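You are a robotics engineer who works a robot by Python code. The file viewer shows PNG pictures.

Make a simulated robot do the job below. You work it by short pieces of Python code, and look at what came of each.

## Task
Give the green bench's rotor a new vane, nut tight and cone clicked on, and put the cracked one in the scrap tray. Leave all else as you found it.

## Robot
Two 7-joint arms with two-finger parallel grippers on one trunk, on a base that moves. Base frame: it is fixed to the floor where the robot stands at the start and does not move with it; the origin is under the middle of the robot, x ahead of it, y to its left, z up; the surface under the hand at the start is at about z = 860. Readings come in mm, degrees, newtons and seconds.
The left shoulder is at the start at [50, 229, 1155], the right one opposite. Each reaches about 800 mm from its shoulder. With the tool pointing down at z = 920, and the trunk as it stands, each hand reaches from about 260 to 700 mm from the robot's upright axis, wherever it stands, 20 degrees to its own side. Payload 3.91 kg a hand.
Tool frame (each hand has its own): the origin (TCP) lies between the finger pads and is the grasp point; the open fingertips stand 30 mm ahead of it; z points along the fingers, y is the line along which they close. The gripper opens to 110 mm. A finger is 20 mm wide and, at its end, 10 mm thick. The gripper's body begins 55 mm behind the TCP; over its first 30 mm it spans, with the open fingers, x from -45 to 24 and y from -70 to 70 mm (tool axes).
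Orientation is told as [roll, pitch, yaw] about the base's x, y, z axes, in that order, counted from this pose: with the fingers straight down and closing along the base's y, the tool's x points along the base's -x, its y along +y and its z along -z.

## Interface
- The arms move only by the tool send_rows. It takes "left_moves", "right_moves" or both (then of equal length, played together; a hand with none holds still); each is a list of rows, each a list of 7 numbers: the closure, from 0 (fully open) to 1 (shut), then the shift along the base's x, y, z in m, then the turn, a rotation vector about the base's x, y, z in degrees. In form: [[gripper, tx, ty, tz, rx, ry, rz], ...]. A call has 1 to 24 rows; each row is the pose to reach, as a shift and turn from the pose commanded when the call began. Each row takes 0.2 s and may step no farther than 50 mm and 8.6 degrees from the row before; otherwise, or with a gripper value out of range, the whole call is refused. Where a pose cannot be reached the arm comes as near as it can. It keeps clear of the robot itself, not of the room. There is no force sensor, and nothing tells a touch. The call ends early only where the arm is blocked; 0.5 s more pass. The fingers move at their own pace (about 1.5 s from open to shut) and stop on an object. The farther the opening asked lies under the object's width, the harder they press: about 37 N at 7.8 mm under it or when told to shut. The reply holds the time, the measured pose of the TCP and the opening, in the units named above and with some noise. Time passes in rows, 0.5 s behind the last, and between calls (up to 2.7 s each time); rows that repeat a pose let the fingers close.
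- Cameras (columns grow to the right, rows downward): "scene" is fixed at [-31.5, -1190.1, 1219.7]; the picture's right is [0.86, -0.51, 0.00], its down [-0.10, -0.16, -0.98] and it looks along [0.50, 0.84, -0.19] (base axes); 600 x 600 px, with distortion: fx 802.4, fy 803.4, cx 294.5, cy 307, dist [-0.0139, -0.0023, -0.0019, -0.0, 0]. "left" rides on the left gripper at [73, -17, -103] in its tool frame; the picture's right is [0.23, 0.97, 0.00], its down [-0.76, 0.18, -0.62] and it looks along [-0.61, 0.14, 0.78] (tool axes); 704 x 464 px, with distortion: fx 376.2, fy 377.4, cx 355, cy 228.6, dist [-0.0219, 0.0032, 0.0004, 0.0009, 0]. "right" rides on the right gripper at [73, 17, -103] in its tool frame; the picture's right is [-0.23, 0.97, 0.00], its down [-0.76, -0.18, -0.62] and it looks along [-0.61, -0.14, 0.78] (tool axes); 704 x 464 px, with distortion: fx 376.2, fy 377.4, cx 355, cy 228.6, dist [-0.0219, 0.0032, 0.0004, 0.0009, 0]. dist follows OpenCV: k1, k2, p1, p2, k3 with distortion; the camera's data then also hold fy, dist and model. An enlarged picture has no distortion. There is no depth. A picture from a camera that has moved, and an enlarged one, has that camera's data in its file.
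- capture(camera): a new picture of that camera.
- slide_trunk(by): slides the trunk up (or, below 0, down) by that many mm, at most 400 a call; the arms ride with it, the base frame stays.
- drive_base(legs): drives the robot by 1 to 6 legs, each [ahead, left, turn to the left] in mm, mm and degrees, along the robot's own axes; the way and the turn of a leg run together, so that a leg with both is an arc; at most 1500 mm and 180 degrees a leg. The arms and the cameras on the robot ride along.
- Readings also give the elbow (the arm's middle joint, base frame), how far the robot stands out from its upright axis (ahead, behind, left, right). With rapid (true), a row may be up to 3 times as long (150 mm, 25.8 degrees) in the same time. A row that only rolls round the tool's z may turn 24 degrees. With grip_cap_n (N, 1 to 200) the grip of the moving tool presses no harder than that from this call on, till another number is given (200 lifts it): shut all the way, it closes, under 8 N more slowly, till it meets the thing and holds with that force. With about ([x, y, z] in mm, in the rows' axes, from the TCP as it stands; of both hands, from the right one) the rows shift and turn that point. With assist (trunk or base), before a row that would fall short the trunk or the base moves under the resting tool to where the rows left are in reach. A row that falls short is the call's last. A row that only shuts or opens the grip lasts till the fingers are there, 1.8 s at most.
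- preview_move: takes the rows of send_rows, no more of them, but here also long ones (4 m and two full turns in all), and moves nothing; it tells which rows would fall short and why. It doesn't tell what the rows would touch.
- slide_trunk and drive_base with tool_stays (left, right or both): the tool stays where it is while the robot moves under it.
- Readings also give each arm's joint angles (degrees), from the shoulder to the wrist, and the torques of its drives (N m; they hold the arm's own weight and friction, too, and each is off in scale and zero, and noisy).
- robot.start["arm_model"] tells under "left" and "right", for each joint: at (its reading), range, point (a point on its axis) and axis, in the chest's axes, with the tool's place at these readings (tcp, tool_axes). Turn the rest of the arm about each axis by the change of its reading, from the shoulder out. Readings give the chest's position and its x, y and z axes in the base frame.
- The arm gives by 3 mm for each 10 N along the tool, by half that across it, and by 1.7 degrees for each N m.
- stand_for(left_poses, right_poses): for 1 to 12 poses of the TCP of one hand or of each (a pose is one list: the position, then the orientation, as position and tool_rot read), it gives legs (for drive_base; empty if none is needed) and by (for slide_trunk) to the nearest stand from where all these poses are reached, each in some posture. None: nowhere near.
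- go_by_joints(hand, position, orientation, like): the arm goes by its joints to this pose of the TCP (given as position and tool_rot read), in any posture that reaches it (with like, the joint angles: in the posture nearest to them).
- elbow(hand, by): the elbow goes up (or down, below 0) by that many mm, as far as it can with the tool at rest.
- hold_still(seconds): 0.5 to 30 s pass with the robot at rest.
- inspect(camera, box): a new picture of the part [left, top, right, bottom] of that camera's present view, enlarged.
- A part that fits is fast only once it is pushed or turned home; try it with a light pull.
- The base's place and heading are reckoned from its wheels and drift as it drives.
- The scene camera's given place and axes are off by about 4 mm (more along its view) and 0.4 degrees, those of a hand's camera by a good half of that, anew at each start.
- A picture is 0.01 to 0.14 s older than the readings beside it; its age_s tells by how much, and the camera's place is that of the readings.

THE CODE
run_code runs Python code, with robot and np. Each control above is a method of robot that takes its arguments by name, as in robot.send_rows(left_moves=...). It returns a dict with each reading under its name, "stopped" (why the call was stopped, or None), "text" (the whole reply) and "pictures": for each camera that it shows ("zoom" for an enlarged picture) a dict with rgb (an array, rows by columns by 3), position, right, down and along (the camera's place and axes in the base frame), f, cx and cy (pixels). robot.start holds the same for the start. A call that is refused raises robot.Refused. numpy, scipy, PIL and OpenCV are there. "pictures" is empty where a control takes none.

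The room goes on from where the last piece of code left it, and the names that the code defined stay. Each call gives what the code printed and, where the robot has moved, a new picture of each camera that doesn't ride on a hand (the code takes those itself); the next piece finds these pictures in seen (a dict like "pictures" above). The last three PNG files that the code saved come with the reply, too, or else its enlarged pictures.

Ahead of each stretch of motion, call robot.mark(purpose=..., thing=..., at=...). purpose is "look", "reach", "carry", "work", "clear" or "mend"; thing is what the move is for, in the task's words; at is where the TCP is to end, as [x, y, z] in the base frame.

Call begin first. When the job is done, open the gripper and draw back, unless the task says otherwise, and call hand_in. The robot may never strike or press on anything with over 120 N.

Request:
begin()

```text
The code runs in /workdir/runs/start0.
time_s: 0.0
left_position: [408.4, 82.3, 1161.3]
left_tool_rot: [0.0, 0.0, 0.1]
left_opening: 109.9
left_joint angles: [110.9, 27.1, -80.0, 96.9, -68.4, 106.4, -105.3]
left_joint torques: [10.84, -0.19, 6.2, -1.23, -0.01, 0.02, -0.06]
left_elbow: [312.4, 353.1, 1259.6]
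right_position: [389.7, -282.4, 1183.4]
right_tool_rot: [0.0, 0.0, 0.0]
right_opening: 109.8
right_joint angles: [-17.8, 134.3, 35.9, 104.2, -47.0, 89.1, -145.1]
right_joint torques: [9.62, 6.24, 3.76, -2.19, -0.11, -0.05, 0.09]
right_elbow: [136.6, -441.2, 1366.4]
trunk travel left (down, up): [-375.0, 128.0]
robot x, y, heading: [4.3, 3.9, 0.0]
stands out: [454.0, 295.0, 415.0, 517.0]
chest position: [-0.3, 0.3, 1154.7]
chest axes: [[1.0, 0.0, 0.0], [0.0, 1.0, 0.0], [0.0, 0.0, 1.0]]
at 0 s; pictures: scene
```

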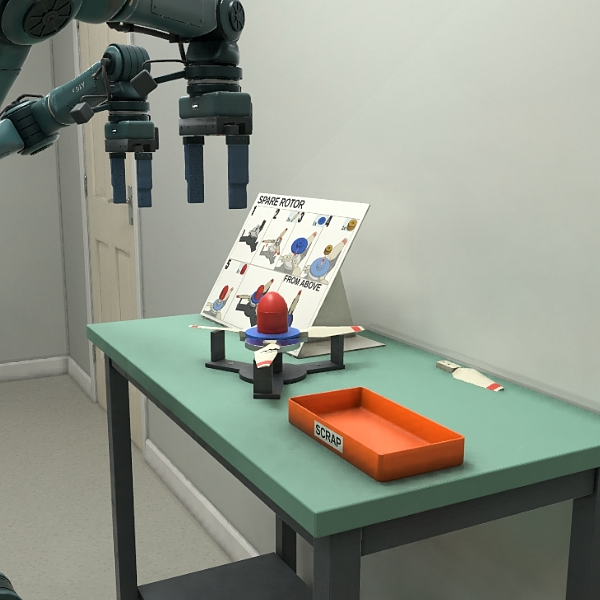

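```python
from PIL import Image
import json
def save(p,name):
    Image.fromarray(p['rgb']).save(name)
print({k:v for k,v in robot.start.items() if k not in('pictures','text')})
r=robot.inspect(camera='scene',box=[190,180,390,380]); save(r['pictures']['zoom'],'a.png')
r=robot.capture(camera='left'); L0=r['pictures']['left']; save(L0,'b.png')
r=robot.capture(camera='right'); R0=r['pictures']['right']; save(R0,'c.png')
for p in (L0,R0): print({k:v for k,v in p.items() if k!='rgb'})
```

```text
{'stopped': None, 'time_s': 0.0, 'left_position': [408.4, 82.3, 1161.3], 'left_tool_rot': [0.0, 0.0, 0.1], 'left_opening': 109.9, 'left_joint angles': [110.9, 27.1, -80.0, 96.9, -68.4, 106.4, -105.3], 'left_joint torques': [10.84, -0.19, 6.2, -1.23, -0.01, 0.02, -0.06], 'left_elbow': [312.4, 353.1, 1259.6], 'right_position': [389.7, -282.4, 1183.4], 'right_tool_rot': [0.0, 0.0, 0.0], 'right_opening': 109.8, 'right_joint angles': [-17.8, 134.3, 35.9, 104.2, -47.0, 89.1, -145.1], 'right_joint torques': [9.62, 6.24, 3.76, -2.19, -0.11, -0.05, 0.09], 'right_elbow': [136.6, -441.2, 1366.4], 'trunk travel left (down, up)': [-375.0, 128.0], 'robot x, y, heading': [4.3, 3.9, 0.0], 'stands out': [454.0, 295.0, 415.0, 517.0], 'chest position': [-0.3, 0.3, 1154.7], 'chest axes': [[1.0, 0.0, 0.0], [0.0, 1.0, 0.0], [0.0, 0.0, 1.0]], 'arm_model': {'left': {'at': [110.89, 27.13, -79.96, 96.95, -68.35, 106.37, -105.28], 'range': [[-66.0, 170.0], [-23.0, 147.0], [-147.0, 147.0], [2.0, 144.0], [-164.0, 164.0], [-115.0, 115.0], [-172.0, 172.0]], 'point': [[50.0, 164.6, 0.0], [50.0, 229.0, 0.0], [127.3, 271.4, 29.5], [314.9, 352.8, 104.8], [356.7, 271.0, 139.0], [408.5, 82.3, 196.6], [408.5, 82.2, 141.6]], 'axis': [[0.0, -1.0, 0.0], [-0.3565, 0.0, 0.9343], [-0.8315, -0.456, -0.3173], [0.4254, -0.1552,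 -0.8916], [-0.2542, 0.9251, -0.2822], [0.9643, 0.265, 0.0002], [-0.0003, 0.0004, 1.0]], 'slides': [False, False, False, False, False, False, False], 'tcp': [408.6, 82.2, 6.6], 'tool_axes': [[-1.0, -0.0014, -0.0003], [-0.0014, 1.0, -0.0004], [0.0003, -0.0004, -1.0]]}, 'right': {'at': [-17.75, 134.34, 35.88, 104.16, -46.96, 89.12, -145.09], 'range': [[-66.0, 170.0], [-23.0, 147.0], [-147.0, 147.0], [2.0, 144.0], [-164.0, 164.0], [-115.0, 115.0], [-172.0, 172.0]], 'point': [[50.0, -164.6, 0.0], [50.0, -229.0, 0.0], [69.8, -295.5, 61.9], [134.0, -442.5, 209.4], [221.3, -399.5, 221.6], [388.6, -282.8, 218.5], [388.6, -282.8, 163.5]], 'axis': [[0.0, -1.0, 0.0], [-0.9524, 0.0, 0.3049], [0.2131, -0.7152, 0.6656], [-0.3814, 0.5663, 0.7306], [0.8201, 0.5721, -0.0153], [-0.5721, 0.8202, -0.0002], [0.0002, -0.0001, -1.0]], 'slides': [False, False, False, False, False, False, False], 'tcp': [388.6, -282.8, 28.5], 'tool_axes': [[-1.0, 0.0001, -0.0002], [0.0001, 1.0, -0.0001], [0.0002, -0.0001, -1.0]]}}}
{'position': array([ 334.2,   65.1, 1265.7]), 'right': array([-2.292e-01,  9.734e-01,  1.000e-04]), 'down': array([0.7611, 0.1791, 0.6234]), 'along': array([ 0.6068,  0.143 , -0.7818]), 'f': 376.2, 'cx': 355.0, 'cy': 228.6, 'fy': 377.4, 'dist': array([-0.0219,  0.0032,  0.0004,  0.0009,  0.    ]), 'model': 'radial', 'age_s': 0.032}
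{'position': array([ 316.3, -265.8, 1284.8]), 'right': array([ 2.274e-01,  9.738e-01, -3.000e-04]), 'down': array([ 0.7616, -0.1776,  0.6234]), 'along': array([ 0.6069, -0.142 , -0.7819]), 'f': 376.2, 'cx': 355.0, 'cy': 228.6, 'fy': 377.4, 'dist': array([-0.0219,  0.0032,  0.0004,  0.0009,  0.    ]), 'model': 'radial', 'age_s': 0.024}
at 0 s; pictures: a.png, b.png, c.png
```

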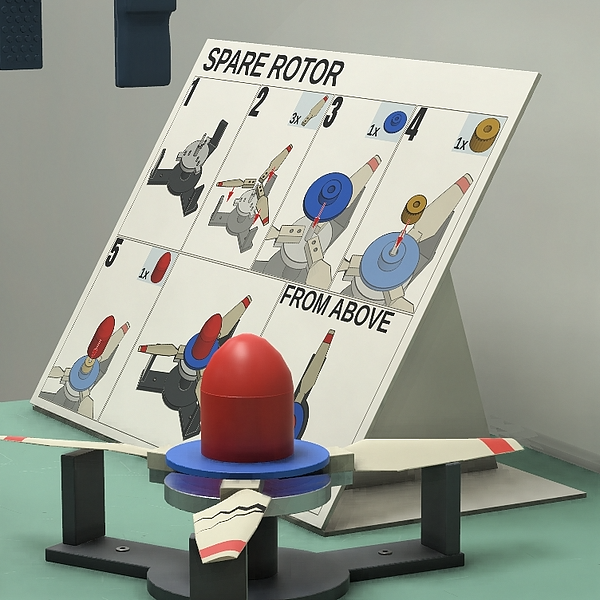

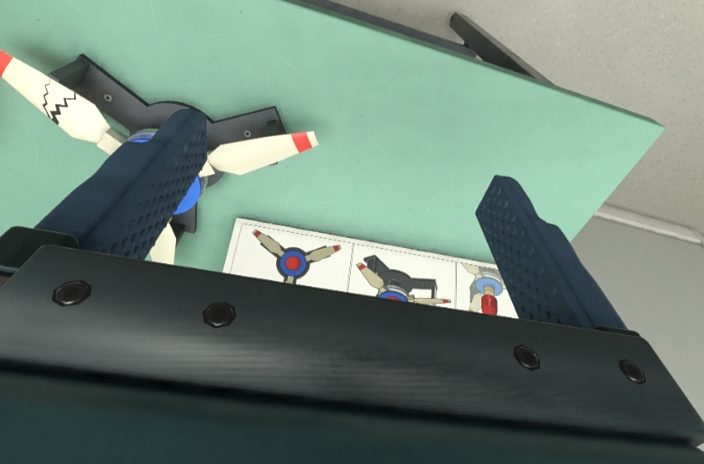

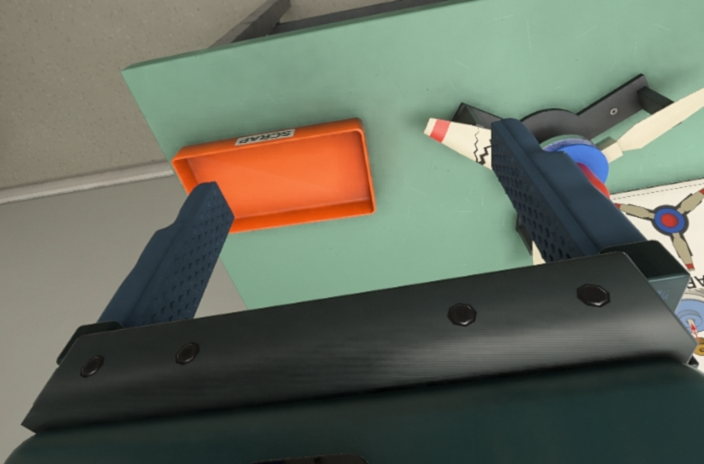

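```python
Z={}
for n,b in (('a',[235,195,365,325]),('b',[215,270,335,390]),('c',[420,335,520,435])):
    r=robot.inspect(camera='scene',box=b); Z[n]=r['pictures']['zoom']; save(Z[n],n+'.png')
    print({k:v for k,v in Z[n].items() if k!='rgb'})
```

```text
{'position': array([  -31.5, -1190.1,  1219.7]), 'right': array([ 0.8601, -0.5102,  0.    ]), 'down': array([-0.0967, -0.1631, -0.9819]), 'along': array([ 0.5009,  0.8445, -0.1896]), 'f': 3703.2, 'cx': 274.6, 'cy': 516.3, 'age_s': 0.065}
{'position': array([  -31.5, -1190.1,  1219.7]), 'right': array([ 0.8601, -0.5102,  0.    ]), 'down': array([-0.0967, -0.1631, -0.9819]), 'along': array([ 0.5009,  0.8445, -0.1896]), 'f': 4010.6, 'cx': 397.4, 'cy': 184.8, 'age_s': 0.065}
{'position': array([  -31.5, -1190.1,  1219.7]), 'right': array([ 0.8601, -0.5102,  0.    ]), 'down': array([-0.0967, -0.1631, -0.9819]), 'along': array([ 0.5009,  0.8445, -0.1896]), 'f': 4793.0, 'cx': -750.1, 'cy': -166.9, 'age_s': 0.065}
at 0 s; pictures: a.png, b.png, c.png
```

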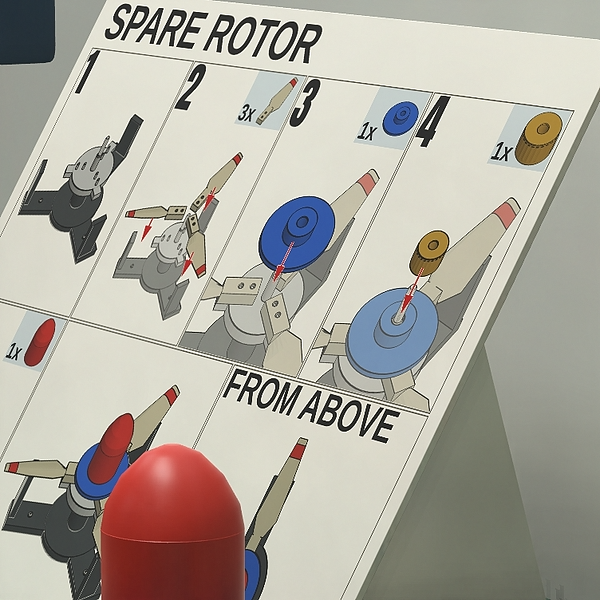

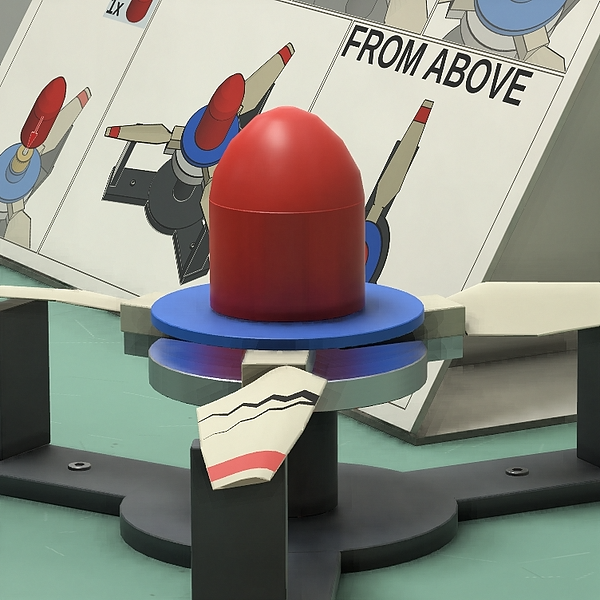

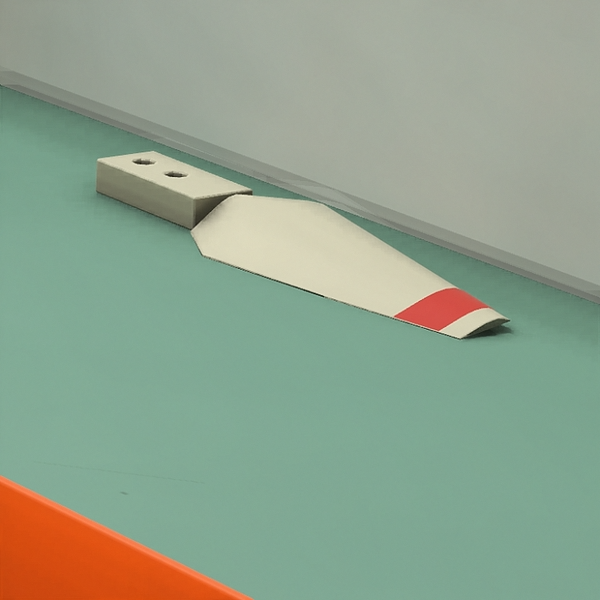

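```python
for n,b in (('a',[230,205,300,275]),('b',[285,210,355,280]),('c',[200,255,280,335])):
    r=robot.inspect(camera='scene',box=b); Z[n+'2']=r['pictures']['zoom']; save(Z[n+'2'],n+'.png')
```

```text
at 0 s; pictures: a.png, b.png, c.png
```

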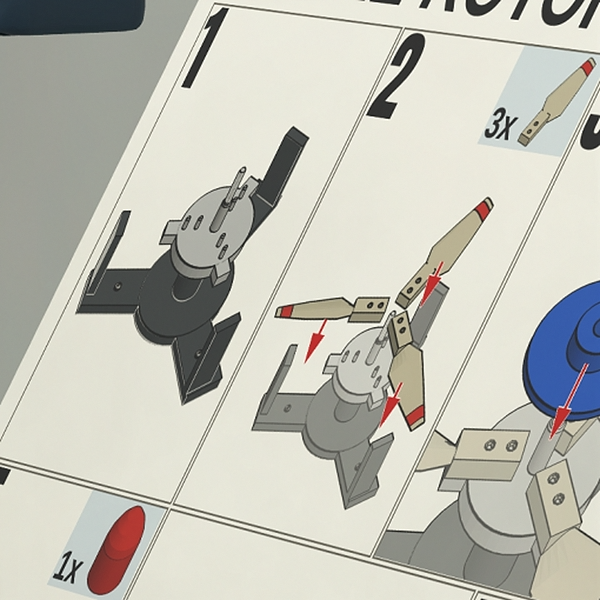

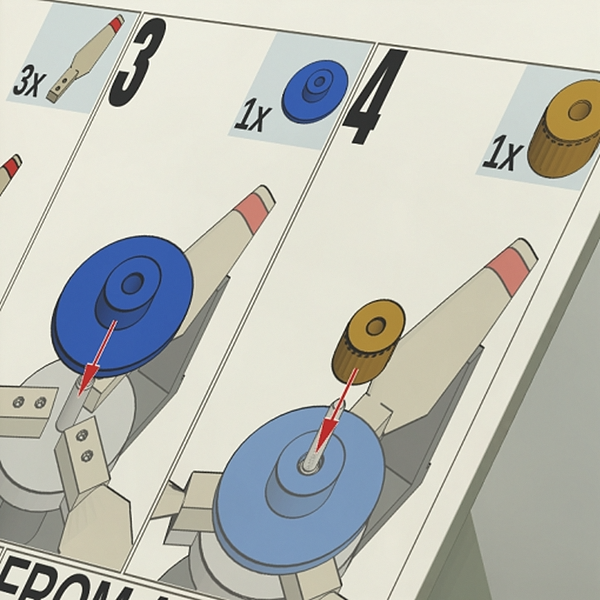

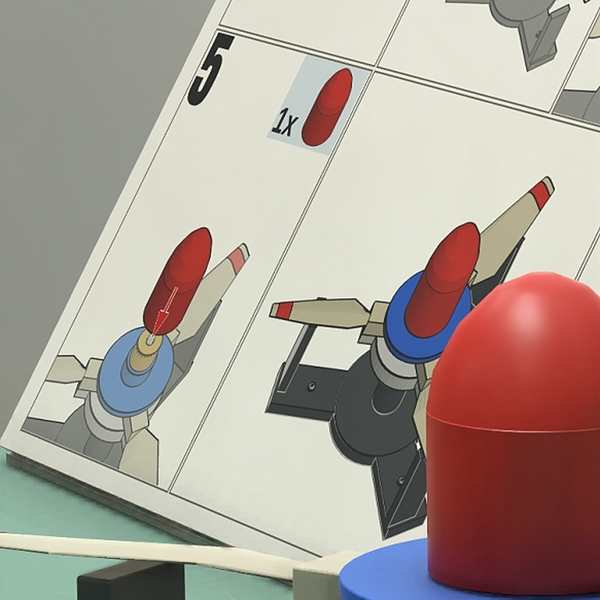

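```python
import cv2
def ray(p,u,v):
    fx=p['f']; fy=p.get('fy',fx)
    if 'dist' in p and p['dist'] is not None:
        K=np.array([[fx,0,p['cx']],[0,fy,p['cy']],[0,0,1.]])
        xy=cv2.undistortPoints(np.array([[[u,v]]],float),K,np.array(p['dist'],float))[0,0]
    else: xy=((u-p['cx'])/fx,(v-p['cy'])/fy)
    d=np.array(p['along'])+xy[0]*np.array(p['right'])+xy[1]*np.array(p['down'])
    return np.array(p['position'],float),d/np.linalg.norm(d)
def onz(p,u,v,z):
    o,d=ray(p,u,v); return o+d*(z-o[2])/d[2]
def proj(p,X):
    X=np.atleast_2d(np.array(X,float))-np.array(p['position'])
    x=X@np.array(p['right']);y=X@np.array(p['down']);z=X@np.array(p['along'])
    x=x/z;y=y/z
    if 'dist' in p and p['dist'] is not None:
        k1,k2,p1,p2,k3=p['dist']; r2=x*x+y*y; s=1+k1*r2+k2*r2*r2+k3*r2**3
        x,y=x*s+2*p1*x*y+p2*(r2+2*x*x), y*s+p1*(r2+2*y*y)+2*p2*x*y
    return np.c_[p['f']*x+p['cx'],p.get('fy',p['f'])*y+p['cy']]
def tri(*obs):
    A=np.zeros((3,3));b=np.zeros(3);rs=[]
    for p,u,v in obs:
        o,d=ray(p,u,v);M=np.eye(3)-np.outer(d,d);A+=M;b+=M@o;rs.append((o,M))
    X=np.linalg.solve(A,b)
    return X.round(1),[round(float(np.linalg.norm(M@(X-o))),1) for o,M in rs]
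S0=robot.capture(camera='scene')['pictures']['scene']
r=robot.inspect(camera='left',box=[0,20,330,270]); ZL=r['pictures']['zoom']; save(ZL,'a.png')
r=robot.inspect(camera='right',box=[410,50,704,270]); ZR=r['pictures']['zoom']; save(ZR,'b.png')
r=robot.inspect(camera='scene',box=[180,255,380,455]); ZS=r['pictures']['zoom']; save(ZS,'c.png')
print(ZL['rgb'].shape,ZR['rgb'].shape)
```

```text
(461, 704, 3) (461, 704, 3)
at 0 s; pictures: a.png, b.png, c.png
```

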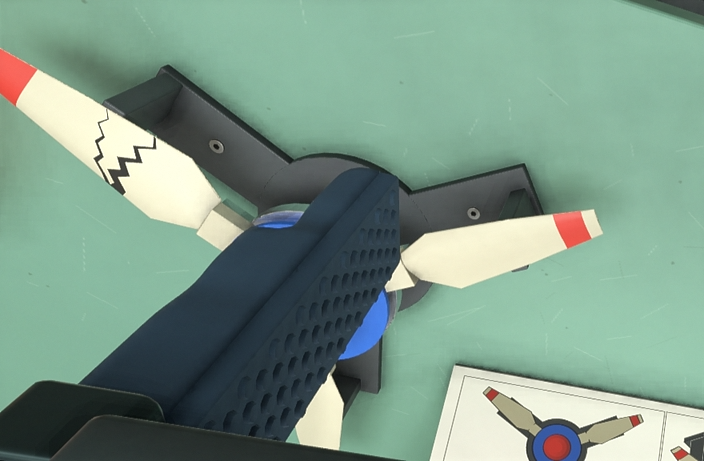

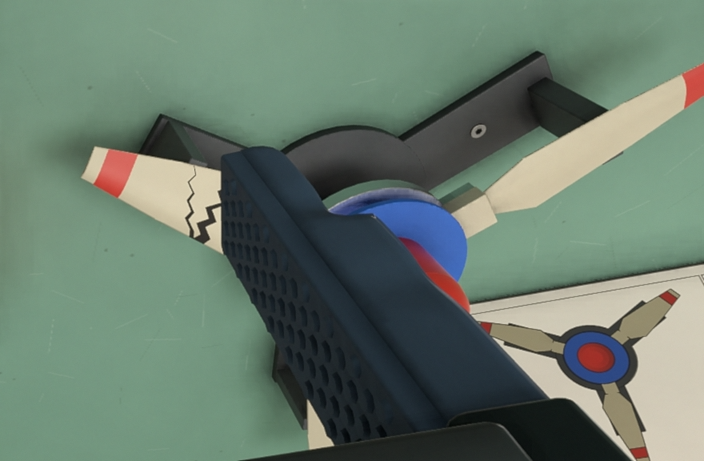

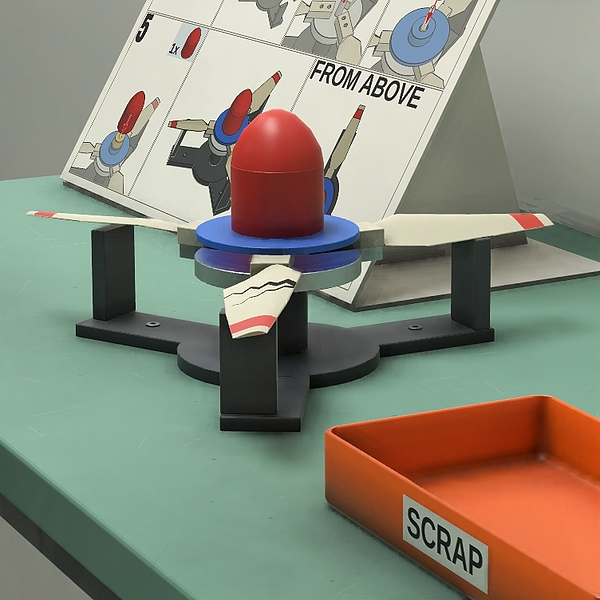

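```python
print('screw',tri((ZL,474,213),(ZR,478,131),(ZS,152,324)))
print('screw LR',tri((ZL,474,213),(ZR,478,131)))
print('corner L',tri((L0,664,126),(S0,87,326)))
print('corner R',tri((R0,122,70),(S0,316,514)))
print('crack tip a',tri((ZR,95,147),(ZS,233,339)))
print('crack tip b',tri((ZR,81,177),(ZS,270,333)))
print('left tip',tri((ZL,594,209),(ZS,26,212)))
print('tray',tri((R0,359,119),(S0,289,399)),tri((R0,374,212),(S0,362,388)),tri((R0,173,157),(S0,381,455)))
for z in (855,860,865):
  print(z,'screws',onz(ZL,216,147,z+7),onz(ZL,474,213,z+7),onz(ZS,415,327,z+7),onz(ZS,152,324,z+7))
```

```text
screw (array([539.5, -13.5, 869.6]), [3.4, 1.8, 3.1])
screw LR (array([540.8, -12.6, 864. ]), [1.4, 1.4])
corner L (array([426.6, 445.3, 862.3]), [5.6, 5.6])
corner R (array([ 375.1, -544.2,  856.4]), [1.9, 1.9])
crack tip a (array([ 478.7, -226.7,  921.7]), [1.0, 1.0])
crack tip b (array([ 492.4, -235.7,  924.3]), [2.0, 2.0])
left tip (array([494.9,  60.3, 925.8]), [3.8, 3.8])
tray (array([ 480.2, -300.9,  894.1]), [6.7, 6.7]) (array([ 600.4, -307.5,  894.4]), [1.7, 1.7]) (array([ 472.1, -521.8,  892.2]), [3.1, 3.1])
855 screws [ 533.05508352 -164.39808507  862.        ] [540.25494284 -12.82077043 862.        ] [684.72551925 -62.96117438 862.        ] [557.94106544  19.9917255  862.        ]
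860 screws [ 530.59217687 -161.55565151  867.        ] [537.7028628  -11.85568781 867.        ] [674.71397998 -78.71653957 867.        ] [549.70174387   3.07682858 867.        ]
865 screws [ 528.12927021 -158.71321796  872.        ] [535.15078275 -10.8906052  872.        ] [664.70244071 -94.47190476 872.        ] [541.46242229 -13.83806834 872.        ]
at 0 s; pictures: none, as the robot has not moved
```

```python
from scipy.optimize import least_squares
from scipy.spatial.transform import Rotation as Rot
def corr(p,c):
    q=dict(p); R=Rot.from_rotvec(np.radians(c[3:])).as_matrix()
    q['position']=np.array(p['position'])+c[:3]
    for k in('right','down','along'): q[k]=R@np.array(p[k])
    return q
pts={
's1':[('L',ZL,474,213),('R',ZR,478,131),('S',ZS,152,324)],
'cL':[('L',L0,664,126),('S',S0,87,326)],
'cR':[('R',R0,122,70),('S',S0,316,514)],
'ta':[('R',ZR,95,147),('S',ZS,233,339)],
'tb':[('R',ZR,81,177),('S',ZS,270,333)],
'lt':[('L',ZL,594,209),('S',ZS,26,212)],
'red1':[('L',ZL,37,70),('R',ZR,137,154),('S',ZS,230,324)],
'red2':[('L',ZL,15,105),('R',ZR,119,198),('S',ZS,277,315)],
'foot1':[('L',ZL,166,65),('R',ZR,161,114),('S',ZS,219,415)],
'foot2':[('L',ZL,526,163),('R',ZR,541,52),('S',ZS,75,323)],
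}
names=list(pts)
X0=np.array([tri(*[o[1:] for o in pts[n]])[0] for n in names])
def res(x):
    C={'S':x[:6],'L':x[6:12],'R':x[12:18]};X=x[18:].reshape(-1,3);e=[]
    for n,Xi in zip(names,X):
        for c,p,u,v in pts[n]: e+=list((proj(corr(p,C[c]),Xi)[0]-[u,v])/1.5)
    e+=list(C['S']/[4,4,4,.3,.3,.3])+list(C['L']/[2,2,2,.3,.3,.3])+list(C['R']/[2,2,2,.3,.3,.3])
    e+=[(X[1,2]-X[2,2])/.5]
    return np.array(e)
s=least_squares(res,np.r_[np.zeros(18),X0.ravel()])
print(s.x[:18].reshape(3,6).round(2)); print(dict(zip(names,s.x[18:].reshape(-1,3).round(1).tolist()))); print(s.fun.round(1))
CS=s.x[:6]
zt=s.x[18:].reshape(-1,3)[1,2]
vz=corr(Z['c'],CS)
print('vane root corners',[onz(vz,u,v,zt).round(1) for u,v in((97,191),(191,229))],[onz(vz,u,v,zt+10).round(1) for u,v in((97,159),(153,151),(251,191),(192,198),(143,161),(175,174))],'tip',onz(vz,463,338,zt+1))
s0=corr(S0,CS)
print('tray',[onz(s0,u,v,893).round(1) for u,v in((289,399),(362,388),(465,437),(381,455))])
print('card',[onz(s0,u,v,zt).round(1) for u,v in((200,316),(298,358),(385,345))])
```

```text
[[-2.08  0.85  1.51 -0.19  0.01  0.17]
 [ 1.89 -0.16 -2.31  0.15 -0.14 -0.03]
 [-1.37 -0.05  1.93  0.37  0.07  0.33]]
{'s1': [537.8, -9.8, 869.1], 'cL': [426.2, 453.9, 855.0], 'cR': [373.8, -541.5, 855.0], 'ta': [476.9, -222.5, 919.4], 'tb': [490.8, -231.5, 922.1], 'lt': [493.2, 62.0, 924.2], 'red1': [485.1, -203.4, 921.3], 'red2': [503.5, -215.4, 926.2], 'foot1': [490.9, -178.6, 867.2], 'foot2': [501.6, 16.4, 866.9]}
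[ 0.6 -0.5 -0.4 -0.3  0.6 -0.7 -0.1  0.2 -0.5  0.3 -0.1  0.3 -0.3  0.
  0.1 -0.9  0.8 -0.3 -0.1  0.6 -0.5  0.2  0.1 -0.2  0.2 -0.1  0.6 -0.8
 -0.4  0.3  0.3 -0.6  0.7  0.4 -1.4 -0.3 -0.5 -0.8 -0.9  0.1  1.2  0.7
 -0.5  1.  -1.4  0.9  1.  -0.2 -0.3  1.2 -0.5  0.2  0.4 -0.6  0.   0.6
  0.9 -0.1 -1.2  0.5 -0.5 -0.1 -0.7 -0.   1.   1.2  0.2  1.1  0. ]
vane root corners [array([ 853.7, -164.4,  855. ]), array([ 850.2, -208.6,  855. ])] [array([ 852.2, -165.7,  865. ]), array([ 872.1, -166.9,  865. ]), array([ 866.8, -214.1,  865. ]), array([ 847.6, -211.4,  865. ]), array([ 862.2, -174. ,  865. ]), array([ 860.6, -189.5,  865. ])] tip [ 839.18933933 -325.11594558  856.02697748]
tray [array([ 484.4, -296.5,  893. ]), array([ 598.4, -304.3,  893. ]), array([ 588.6, -525.9,  893. ]), array([ 470.5, -521.6,  893. ])]
card [array([677.7, 434.1, 855. ]), array([679.1,   7. , 855. ]), array([872.6,   6.9, 855. ])]
at 0 s; pictures: none, as the robot has not moved
```

```python
r=robot.stand_for(right_poses=[[578,-90,960,0,0,-90],[860,-195,888,0,0,-94],[860,-195,980,0,0,-94],[535,-400,930,0,0,-90]])
print(r['text'])
r=robot.inspect(camera='scene',box=[0,300,300,600]); ZB=r['pictures']['zoom']; save(ZB,'a.png')
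r=robot.inspect(camera='scene',box=[0,0,260,260]); save(r['pictures']['zoom'],'b.png')
r=robot.inspect(camera='right',box=[0,0,450,150]); ZT=r['pictures']['zoom']; save(ZT,'c.png')
```

```text
legs: [[150.0, -150.0, 0.0], [0.0, 0.0, 60.0]]
by: 0.0
at 0 s; pictures: scene, a.png, b.png, c.png
```

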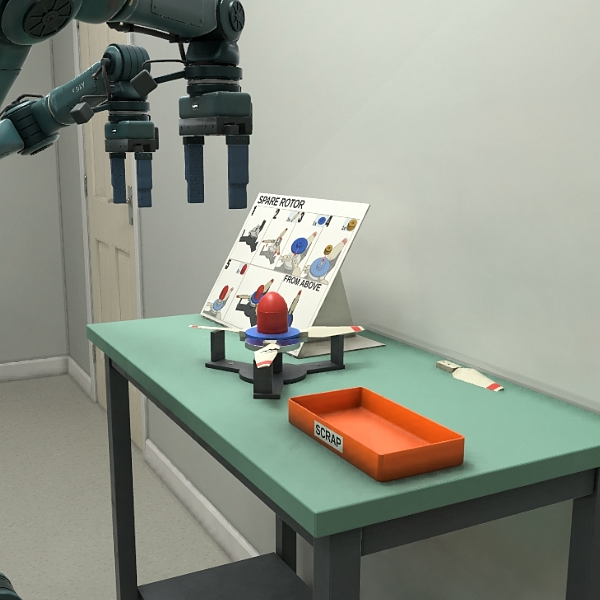

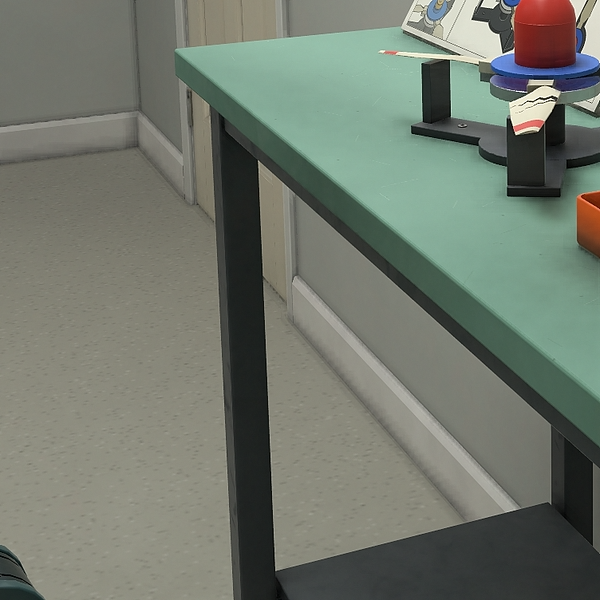

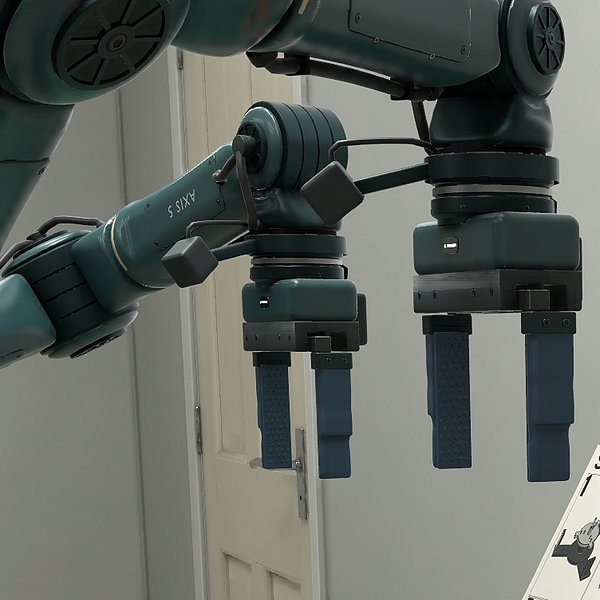

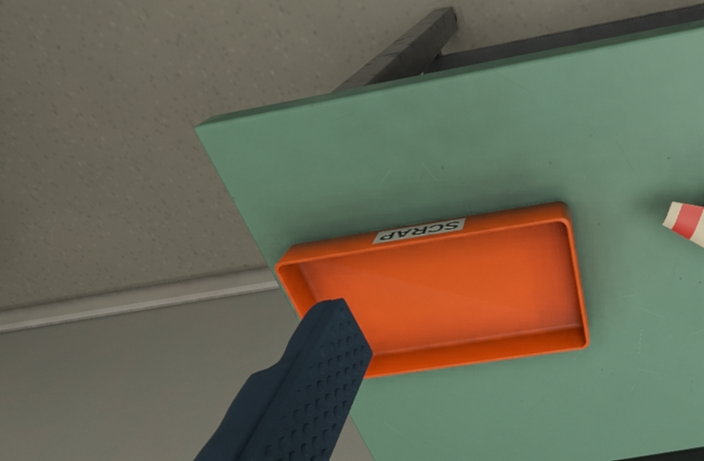

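```python
print('foot',onz(ZT,447,7,0),onz(ZT,456,22,0))
for z in(150,200,250,300): print(z,'shelf',onz(ZT,435,58,z).round(),onz(ZT,700,4,z).round(),'|',onz(corr(ZB,CS),275,572,z).round(),onz(corr(ZB,CS),549,503,z).round())
AM=robot.start['arm_model']
def fk(hand,q):
    m=AM[hand];T=np.eye(4);P=[]
    for i in range(7):
        a=np.array(m['axis'][i]);a=a/np.linalg.norm(a);p=np.array(m['point'][i])
        R=Rot.from_rotvec(a*np.radians(q[i]-m['at'][i])).as_matrix()
        A=np.eye(4);A[:3,:3]=R;A[:3,3]=p-R@p;T=T@A;P.append(T[:3,:3]@p+T[:3,3])
    return T[:3,:3]@np.array(m['tcp'])+T[:3,3],T[:3,:3]@np.array(m['tool_axes']).T,np.array(P)
q=np.array(AM['right']['at'])
for e in (2,10,20,30,45,60,90,120,144):
    q[3]=e;_,_,P=fk('right',q);print(e,np.linalg.norm(P[5]-P[1]).round(1))
```

```text
foot [ 405.44962637 -502.68514837    0.        ] [ 432.65158721 -494.25324231    0.        ]
150 shelf [ 463. -522.  150.] [487. -61. 150.] | [557. 583. 150.] [938. 563. 150.]
200 shelf [ 456. -511.  200.] [480. -70. 200.] | [529. 501. 200.] [893. 481. 200.]
250 shelf [ 450. -499.  250.] [472. -79. 250.] | [501. 418. 250.] [847. 400. 250.]
300 shelf [ 443. -488.  300.] [465. -88. 300.] | [474. 335. 300.] [802. 318. 300.]
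2 610.6
10 611.2
20 607.7
30 599.6
45 578.9
60 548.3
90 459.7
120 339.8
144 226.8
at 0 s; pictures: none, as the robot has not moved
```

```python
R00=np.diag([-1.,1,-1])
def Rof(rpy): return Rot.from_euler('xyz',rpy,degrees=True).as_matrix()@R00
cmd={h:{'p':np.array(robot.start[h+'_position'],float),'yaw':robot.start[h+'_tool_rot'][2],'g':0.0} for h in('left','right')}
last=robot.start
def G(w): return float(np.clip(1-w/110.,0,1))
def show(r):
    for h in('left','right'):
        print(h,r[h+'_position'],r[h+'_tool_rot'],'open',r[h+'_opening'],'q',r[h+'_joint angles'],'tq',r[h+'_joint torques'],'el',r[h+'_elbow'])
    print('t',r['time_s'],'stopped',r['stopped'],'base',r['robot x, y, heading'],'chest',r['chest position'])
def seg(a,b,n=None,v=40,w=8.4):
    # a,b = [x,y,z,yaw,g]
    a=np.array(a,float);b=np.array(b,float)
    if n is None: n=int(max(1,np.ceil(np.linalg.norm(b[:3]-a[:3])/v),np.ceil(abs(b[3]-a[3])/w)))
    return [a+(b-a)*(i+1)/n for i in range(n)]
def cur(h): c=cmd[h]; return np.r_[c['p'],c['yaw'],c['g']]
def rows_of(h,P):
    c=cur(h); return [[float(np.clip(p[4],0,1))]+list((np.array(p[:3])-c[:3])/1000)+[0,0,float(p[3]-c[3])] for p in P]
def play(left=None,right=None,quiet=False,**kw):
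    global last
    D={h:list(P) for h,P in(('left',left),('right',right)) if P is not None}
    n=max(len(P) for P in D.values())
    for h in D: D[h]+= [D[h][-1]]*(n-len(D[h]))
    for i in range(0,n,24):
        a={h+'_moves':rows_of(h,P[i:i+24]) for h,P in D.items()}
        r=robot.send_rows(**a,**kw); last=r
        for h,P in D.items():
            p=P[min(i+23,n-1)]; cmd[h]={'p':np.array(p[:3],float),'yaw':float(p[3]),'g':float(p[4])}
        if r['stopped']: print('STOPPED',r['text']); break
    if not quiet: show(r)
    return r
def prev(h,P): 
    r=robot.preview_move(**{h+'_moves':rows_of(h,P)}); print(r['text']); return r
P=seg(cur('right'),[360,-350,1183,-168,0])
print(len(P)); prev('right',P)
robot.mark(purpose='look',thing='room between base and green bench',at=[360,-350,1183])
r=play(right=P)
print(r['text']); print(r['pictures'].keys())
R1=robot.capture(camera='right')['pictures']['right']; save(R1,'a.png')
```

```text
20
every row is in reach
left [408.4, 82.2, 1161.3] [0.0, 0.0, 0.1] open 109.9 q [110.9, 27.1, -79.9, 96.9, -68.3, 106.4, -105.3] tq [10.94, -0.53, 6.01, -1.43, -0.01, 0.03, -0.05] el [314.6, 350.8, 1259.3]
right [360.1, -351.5, 1182.7] [-0.1, 0.1, -168.0] open 109.8 q [-1.2, 134.3, 14.0, 106.3, -44.4, 87.0, 9.4] tq [7.96, 7.52, 3.5, -2.3, -0.22, 0.02, 0.05] el [74.3, -448.3, 1376.7]
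t 4.5 stopped None base [4.3, 3.9, 0.0] chest [-0.9, -0.4, 1154.2]
time_s: 4.5
left_position: [408.4, 82.2, 1161.3]
left_tool_rot: [0.0, 0.0, 0.1]
left_opening: 109.9
left_joint angles: [110.9, 27.1, -79.9, 96.9, -68.3, 106.4, -105.3]
left_joint torques: [10.94, -0.53, 6.01, -1.43, -0.01, 0.03, -0.05]
left_elbow: [314.6, 350.8, 1259.3]
right_position: [360.1, -351.5, 1182.7]
right_tool_rot: [-0.1, 0.1, -168.0]
right_opening: 109.8
right_joint angles: [-1.2, 134.3, 14.0, 106.3, -44.4, 87.0, 9.4]
right_joint torques: [7.96, 7.52, 3.5, -2.3, -0.22, 0.02, 0.05]
right_elbow: [74.3, -448.3, 1376.7]
right joints allow a turn about the tool's z of: [170.0, -190.0]
trunk travel left (down, up): [-375.0, 128.0]
robot x, y, heading: [4.3, 3.9, 0.0]
stands out: [461.0, 295.0, 415.0, 520.0]
chest position: [-0.9, -0.4, 1154.2]
chest axes: [[1.0, 0.0, 0.0], [0.0, 1.0, 0.0001], [0.0, -0.0001, 1.0]]
dict_keys([])
at 4 s; pictures: scene, a.png
```

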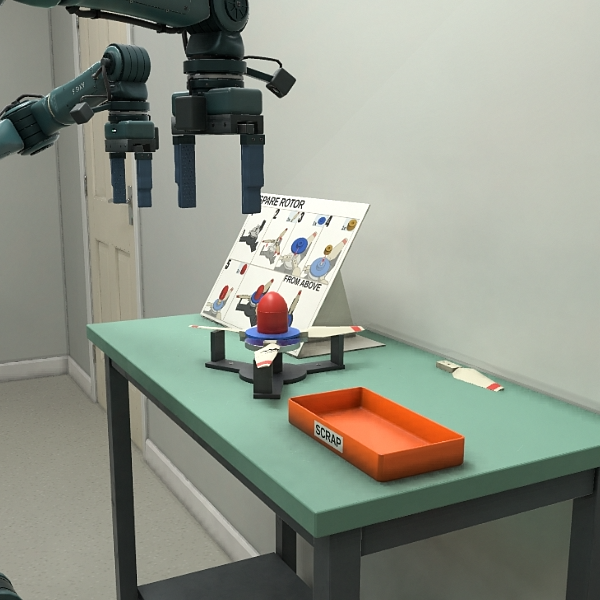

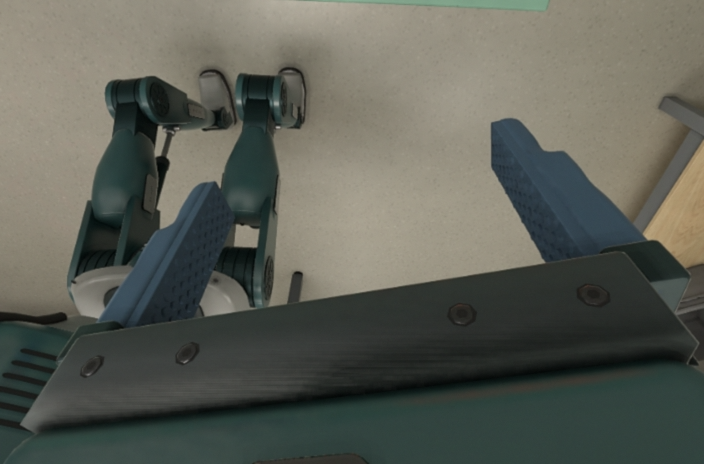

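```python
print('feet',onz(R1,212,68,20).round(),onz(R1,292,68,20).round(),onz(R1,305,100,20).round())
print('knee',tri((R1,125,85),(s0,3,585)))
for z in(350,450,550): print(z,onz(R1,108,80,z).round(),onz(R1,150,76,z).round(),onz(R1,240,73,z).round(),onz(R1,280,73,z).round())
for z in(800,900): print('hip',z,onz(R1,72,280,z).round(),onz(R1,110,266,z).round(),onz(R1,270,290,z).round())
print('table edge',onz(R1,548,10,855).round(),onz(R1,330,1,855).round())
print('other',onz(R1,662,100,0).round(),onz(R1,640,225,0).round(),onz(R1,300,272,0).round())
r=robot.inspect(camera='right',box=[40,40,360,320]); save(r['pictures']['zoom'],'a.png')
```

```text
feet [ 97. 119.  20.] [  90. -139.   20.] [ -15. -170.   20.]
knee (array([181.8, 150.3, 477.7]), [9.9, 9.9])
350 [166. 259. 350.] [172. 152. 350.] [172. -68. 350.] [ 169. -165.  350.]
450 [195. 194. 450.] [200.  98. 450.] [200. -99. 450.] [ 197. -185.  450.]
550 [223. 129. 550.] [228.  44. 550.] [ 228. -129.  550.] [ 226. -205.  550.]
hip 800 [-63. 192. 800.] [-28. 103. 800.] [ -97. -178.  800.]
hip 900 [ 40.  79. 900.] [ 67.   9. 900.] [  13. -214.  900.]
table edge [ 368. -544.  855.] [ 380. -325.  855.]
other [  -46. -1404.     0.] [ -599. -1572.     0.] [-851.  -55.    0.]
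at 4 s; pictures: a.png
```

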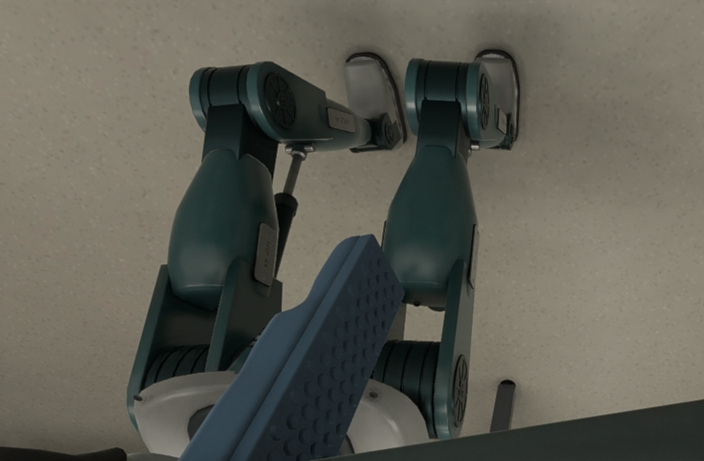

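```python
def sync(r):
    for h in('left','right'):
        cmd[h]['p']=np.array(r[h+'_position'],float); 
        y=r[h+'_tool_rot'][2]; cmd[h]['yaw']=y+360*round((cmd[h]['yaw']-y)/360)
robot.mark(purpose='reach',thing='cone on the rotor (step up to the green bench)',at=[528,131,1161])
r=robot.drive_base(legs=[[155,-113,20]]); last=r
show(r); sync(r); print(r['stands out'])
L2=robot.capture(camera='left')['pictures']['left']; save(L2,'a.png')
R2=robot.capture(camera='right')['pictures']['right']; save(R2,'b.png')
```

```text
left [519.7, 130.5, 1161.5] [-0.1, -0.1, 19.5] open 109.9 q [110.9, 27.1, -79.9, 96.9, -68.3, 106.4, -105.3] tq [11.32, -0.35, 5.9, -1.59, 0.02, 0.05, -0.06] el [343.3, 354.2, 1260.1]
right [619.2, -295.2, 1182.5] [0.1, 0.1, -148.3] open 109.8 q [-1.3, 134.3, 14.0, 106.3, -44.4, 87.0, 9.2] tq [7.54, 7.61, 3.39, -2.34, -0.16, -0.05, 0.05] el [377.0, -479.6, 1371.5]
t 6.4 stopped None base [157.5, -85.1, 19.4] chest [161.9, -83.2, 1154.2]
[461.0, 295.0, 415.0, 520.0]
at 6 s; pictures: scene, a.png, b.png
```

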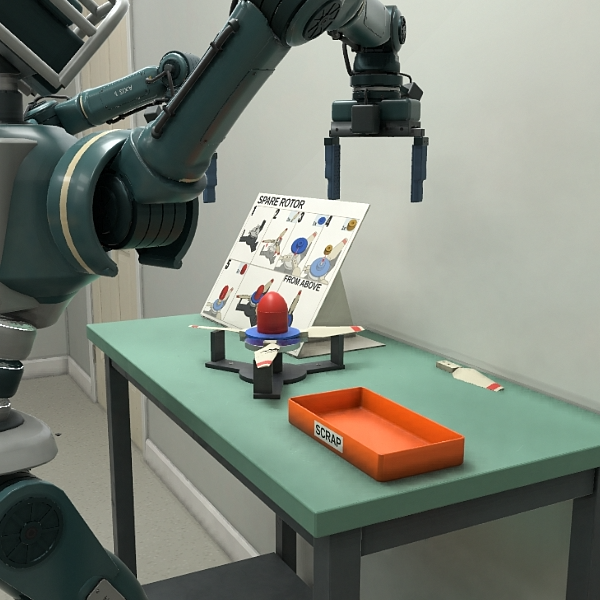

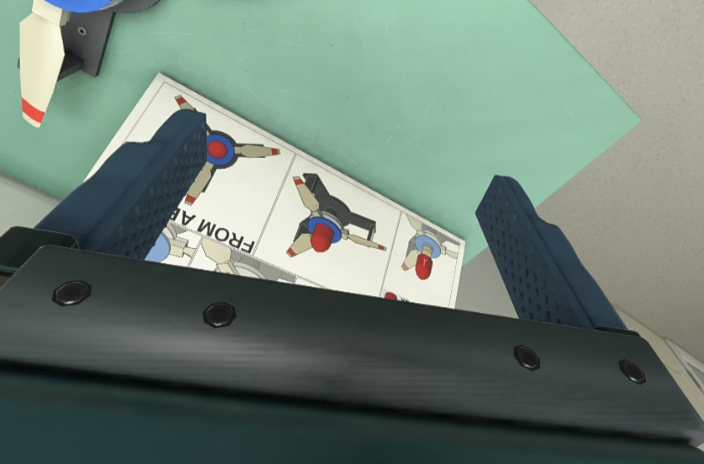

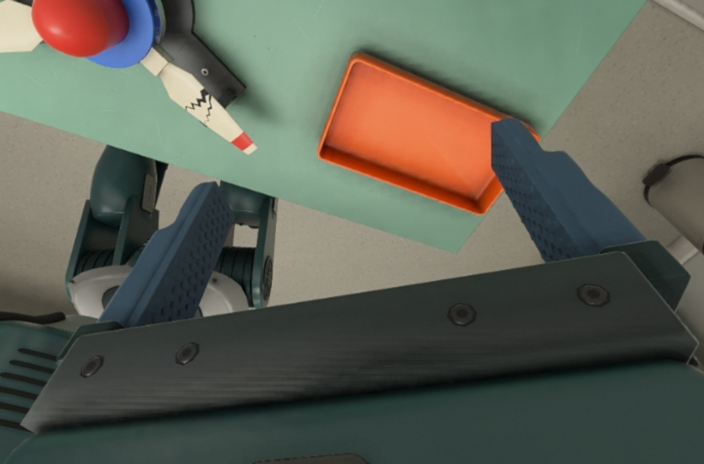

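```python
def zoom(cam,box,name=None):
    p=robot.inspect(camera=cam,box=box)['pictures']['zoom']
    if name: save(p,name)
    return p
ZR2=zoom('right',[0,0,280,185],'a.png')
ZL2=zoom('left',[0,0,220,145],'b.png')
ZS2=zoom('scene',[222,280,322,380],'c.png')
```

```text
at 6 s; pictures: a.png, b.png, c.png
```

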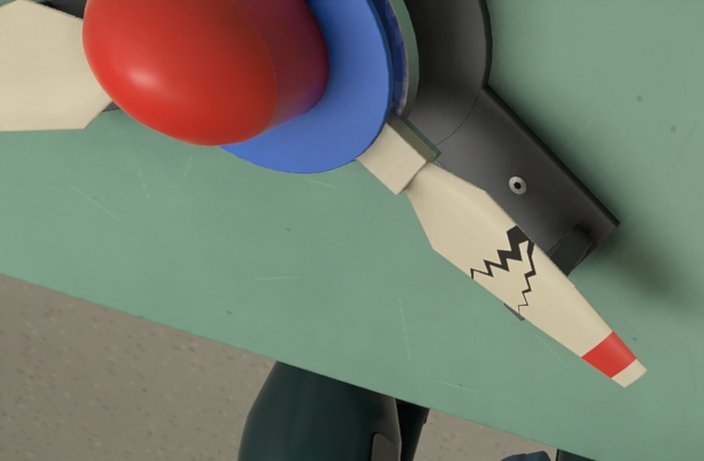

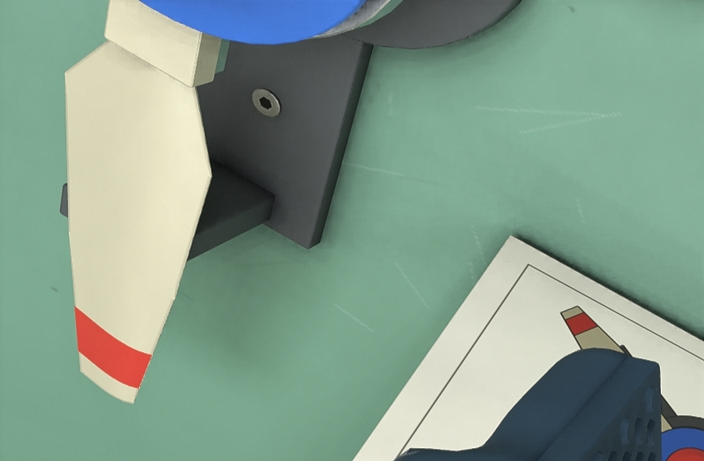

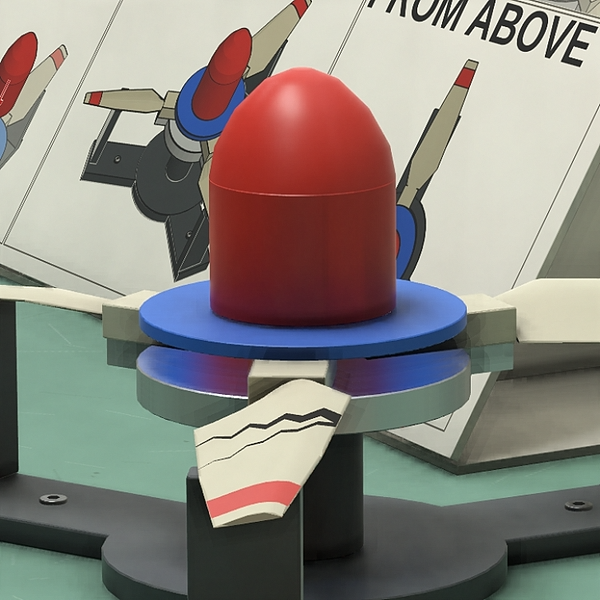

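```python
def corrc(p,c,st=None):
    # c: mount correction in camera axes; st: (dx,dy,dth) of old frame -> present frame
    q=dict(p);B=np.c_[p['right'],p['down'],p['along']]
    U,_,Vt=np.linalg.svd(B);B=U@Vt
    pos=np.array(p['position'],float)+B@c[:3];B=B@Rot.from_rotvec(np.radians(c[3:6])).as_matrix()
    if st is not None:
        Rz=Rot.from_euler('z',st[2],degrees=True).as_matrix();o=np.array([160,-85,0.])
        pos=Rz@(pos-o)+o+[st[0],st[1],0];B=Rz@B
    q['position']=pos;q['right'],q['down'],q['along']=B.T
    return q
def old(o): return [(c,1,p,u,v) for c,p,u,v in o]
PT={n:old(o) for n,o in pts.items()}
PT['s1']+=[('S',1,ZS2,53,498)]
PT['s2']=[('L',1,ZL,216,147),('R',2,ZR2,518,185)]
PT['s3']=[('L',2,ZL2,266,102),('S',1,ZS,415,327),('S',1,ZS2,578,505)]
PT['ta']+=[('R',2,ZR2,626,387),('S',1,ZS2,213,526)];PT['tb']+=[('R',2,ZR2,646,371),('S',1,ZS2,286,516)]
PT['red1']+=[('R',2,ZR2,583,357),('S',1,ZS2,206,500)];PT['red2']+=[('R',2,ZR2,612,332),('S',1,ZS2,301,485)]
PT['cR']+=[('R',2,R2,458,251),('R',1,R1,548,10),('R',1,ZT,195,127)];PT['cL']+=[('L',2,L2,641,121)]
PT['ro1']=[('R',2,ZR2,397,195),('L',1,ZL,221,203),('S',1,ZS2,248,375)]
PT['ro2']=[('R',2,ZR2,427,160),('L',1,ZL,196,233),('S',1,ZS2,329,377)]
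# circles: name -> list of edge points
CIR={'disc':[('R',2,ZR2,u,v) for u,v in((372,0),(386,50),(388,95),(355,158),(300,173),(250,164))]+[('L',2,ZL2,u,v) for u,v in((141,0),(200,29),(270,42))]+[('S',1,ZS2,u,v) for u,v in((141,313),(467,312),(300,346),(200,338),(400,339))]+[('R',1,ZR,u,v) for u,v in((466,255),(450,217),(410,201))],
'conebase':[('S',1,ZS2,u,v) for u,v in((212,309),(303,326),(397,308))]+[('R',2,ZR2,u,v) for u,v in((328,62),(322,95))],
'conemid':[('S',1,ZS2,u,v) for u,v in((210,182),(303,196),(396,181))]+[('R',2,ZR2,u,v) for u,v in((276,85),(264,40))]}
def circ_res(p,u,v,c,r):
    t=np.linspace(0,2*np.pi,361);E=proj(p,np.c_[c[0]+r*np.cos(t),c[1]+r*np.sin(t),np.full_like(t,c[2])])
    a=E[:-1];b=E[1:];d=b-a;w=np.array([u,v])-a
    s=np.clip((w*d).sum(1)/(d*d).sum(1),0,1);D=np.linalg.norm(w-s[:,None]*d,axis=1);i=D.argmin()
    return D[i]*np.sign(d[i,0]*w[i,1]-d[i,1]*w[i,0])
def BA(PT,CIR,c0,show_=True):
    names=list(PT);cn=list(CIR)
    X0=np.array([tri(*[o[2:] for o in PT[n]])[0] for n in names])
    def unpack(x): return {'S':x[:6],'L':x[6:12],'R':x[12:18]},x[18:21],x[21:23],x[23:23+2*len(cn)].reshape(-1,2),x[23+2*len(cn):].reshape(-1,3)
    def res(x):
        C,st,ax,cc,X=unpack(x);e=[];cache={}
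        def cp(c,s,p):
            if id(p) not in cache: cache[id(p)]=corrc(p,C[c],st if s==1 else None)
            return cache[id(p)]
        for n,Xi in zip(names,X):
            for c,s,p,u,v in PT[n]: e+=list((proj(cp(c,s,p),Xi)[0]-[u,v])/(1+p['f']/2000))
        for n,(z,r) in zip(cn,cc):
            for c,s,p,u,v in CIR[n]: e.append(circ_res(cp(c,s,p),u,v,[ax[0],ax[1],z],r)/(1+p['f']/2000))
        e+=list(C['S']/[3,3,5,.3,.3,.3])+list(C['L']/[1.5,1.5,1.5,.2,.2,.2])+list(C['R']/[1.5,1.5,1.5,.2,.2,.2])+list(st/[10,10,1])
        e+=[(X[names.index('cL'),2]-X[names.index('cR'),2])/.5]
        return np.array(e)
    s=least_squares(res,np.r_[np.zeros(21),578,-90,np.array([c0[n] for n in cn]).ravel(),X0.ravel()],loss='soft_l1')
    C,st,ax,cc,X=unpack(s.x)
    print({k:v.round(2).tolist() for k,v in C.items()},'st',st.round(2),'axis',ax.round(1),dict(zip(cn,cc.round(1).tolist())))
    print(dict(zip(names,X.round(1).tolist())));print('rms',np.sqrt((s.fun**2).mean()),np.abs(s.fun).max())
    return C,st,ax,dict(zip(cn,cc)),dict(zip(names,X)),s
C,ST,AX,CC,XP,sol=BA(PT,CIR,{'disc':(932,43),'conebase':(932,24),'conemid':(966,24)})
print((XP['s1']+XP['s2']+XP['s3'])/3)
def sc(p): return corrc(p,C['S'],ST)
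def onaxis(p,u,v):
    o,d=ray(p,u,v);t=((AX-o[:2])@d[:2])/(d[:2]@d[:2]);return o+t*d
print('cone top',onaxis(sc(ZS2),303,68))
```

```text
{'S': [-2.09, -0.33, -1.69, -0.08, -0.19, -0.22], 'L': [-0.59, 0.07, 2.09, -0.06, 0.03, 0.11], 'R': [-0.54, -0.5, -3.96, 0.1, 0.32, -0.12]} st [-0.05 -0.26  0.28] axis [574.8 -85.5] {'disc': [934.9, 43.8], 'conebase': [935.9, 24.5], 'conemid': [970.7, 24.9]}
{'s1': [536.2, -9.2, 869.8], 'cL': [423.3, 455.5, 855.7], 'cR': [374.7, -543.8, 855.7], 'ta': [476.0, -222.7, 920.7], 'tb': [489.3, -231.2, 923.7], 'lt': [491.3, 62.9, 925.1], 'red1': [484.5, -203.1, 921.6], 'red2': [503.0, -214.6, 926.4], 'foot1': [490.3, -178.2, 866.4], 'foot2': [500.3, 17.4, 865.3], 's2': [529.5, -156.7, 870.7], 's3': [659.3, -89.8, 870.5], 'ro1': [533.0, -128.7, 927.3], 'ro2': [551.2, -140.9, 930.8]}
rms 0.7869541106873109 3.7736787913096865
[575.00869691 -85.26656855 870.35071754]
cone top [ 574.55974465  -85.37401197 1000.46631712]
at 6 s; pictures: none, as the robot has not moved
```

```python
def ease(a,b,n):
    a=np.array(a,float);b=np.array(b,float)
    return [a+(b-a)*(0.5-0.5*np.cos(np.pi*(i+1)/n)) for i in range(n)]
def bez(pts_,n):
    pts_=[np.array(p,float) for p in pts_];out=[]
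    for i in range(n):
        t=(i+1)/n;t=0.5*t+0.5*(0.5-0.5*np.cos(np.pi*t));Q=pts_
        while len(Q)>1: Q=[Q[k]*(1-t)+Q[k+1]*t for k in range(len(Q)-1)]
        out.append(Q[0])
    return out
def chk(h,P):
    Q=np.array([cur(h)]+list(P));d=np.diff(Q,axis=0)
    print(len(P),'rows, max step',np.linalg.norm(d[:,:3],axis=1).max().round(1),np.abs(d[:,3]).max().round(1))
P=bez([cur('left'),[575,-85,1140,15,G(90)],[575,-85.4,1045,15,G(80)]],10)
chk('left',P);prev('left',P+seg(P[-1],[575,-85.4,970,15,G(80)]))
robot.mark(purpose='reach',thing='cone',at=[575,-85,970])
play(left=P)
L3=robot.capture(camera='left')['pictures']['left']; save(L3,'a.png')
ZL3=zoom('left',[150,0,550,264],'b.png')
```

```text
10 rows, max step 38.3 0.8
every row is in reach
left [574.6, -86.0, 1044.6] [-0.3, -0.1, 15.0] open 79.4 q [104.5, -9.3, -91.4, 76.0, -75.2, 89.5, -99.2] tq [10.74, 2.25, 6.14, -0.71, -0.04, -0.08, -0.02] el [433.4, 182.9, 1231.5]
right [619.3, -295.3, 1182.8] [0.1, 0.1, -148.3] open 109.8 q [-1.3, 134.3, 13.9, 106.4, -44.5, 86.9, 9.2] tq [7.72, 8.15, 3.31, -2.57, -0.14, -0.05, 0.13] el [378.7, -481.6, 1373.4]
t 9.2 stopped None base [158.0, -85.3, 19.4] chest [161.8, -84.5, 1155.5]
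at 9 s; pictures: scene, a.png, b.png
```

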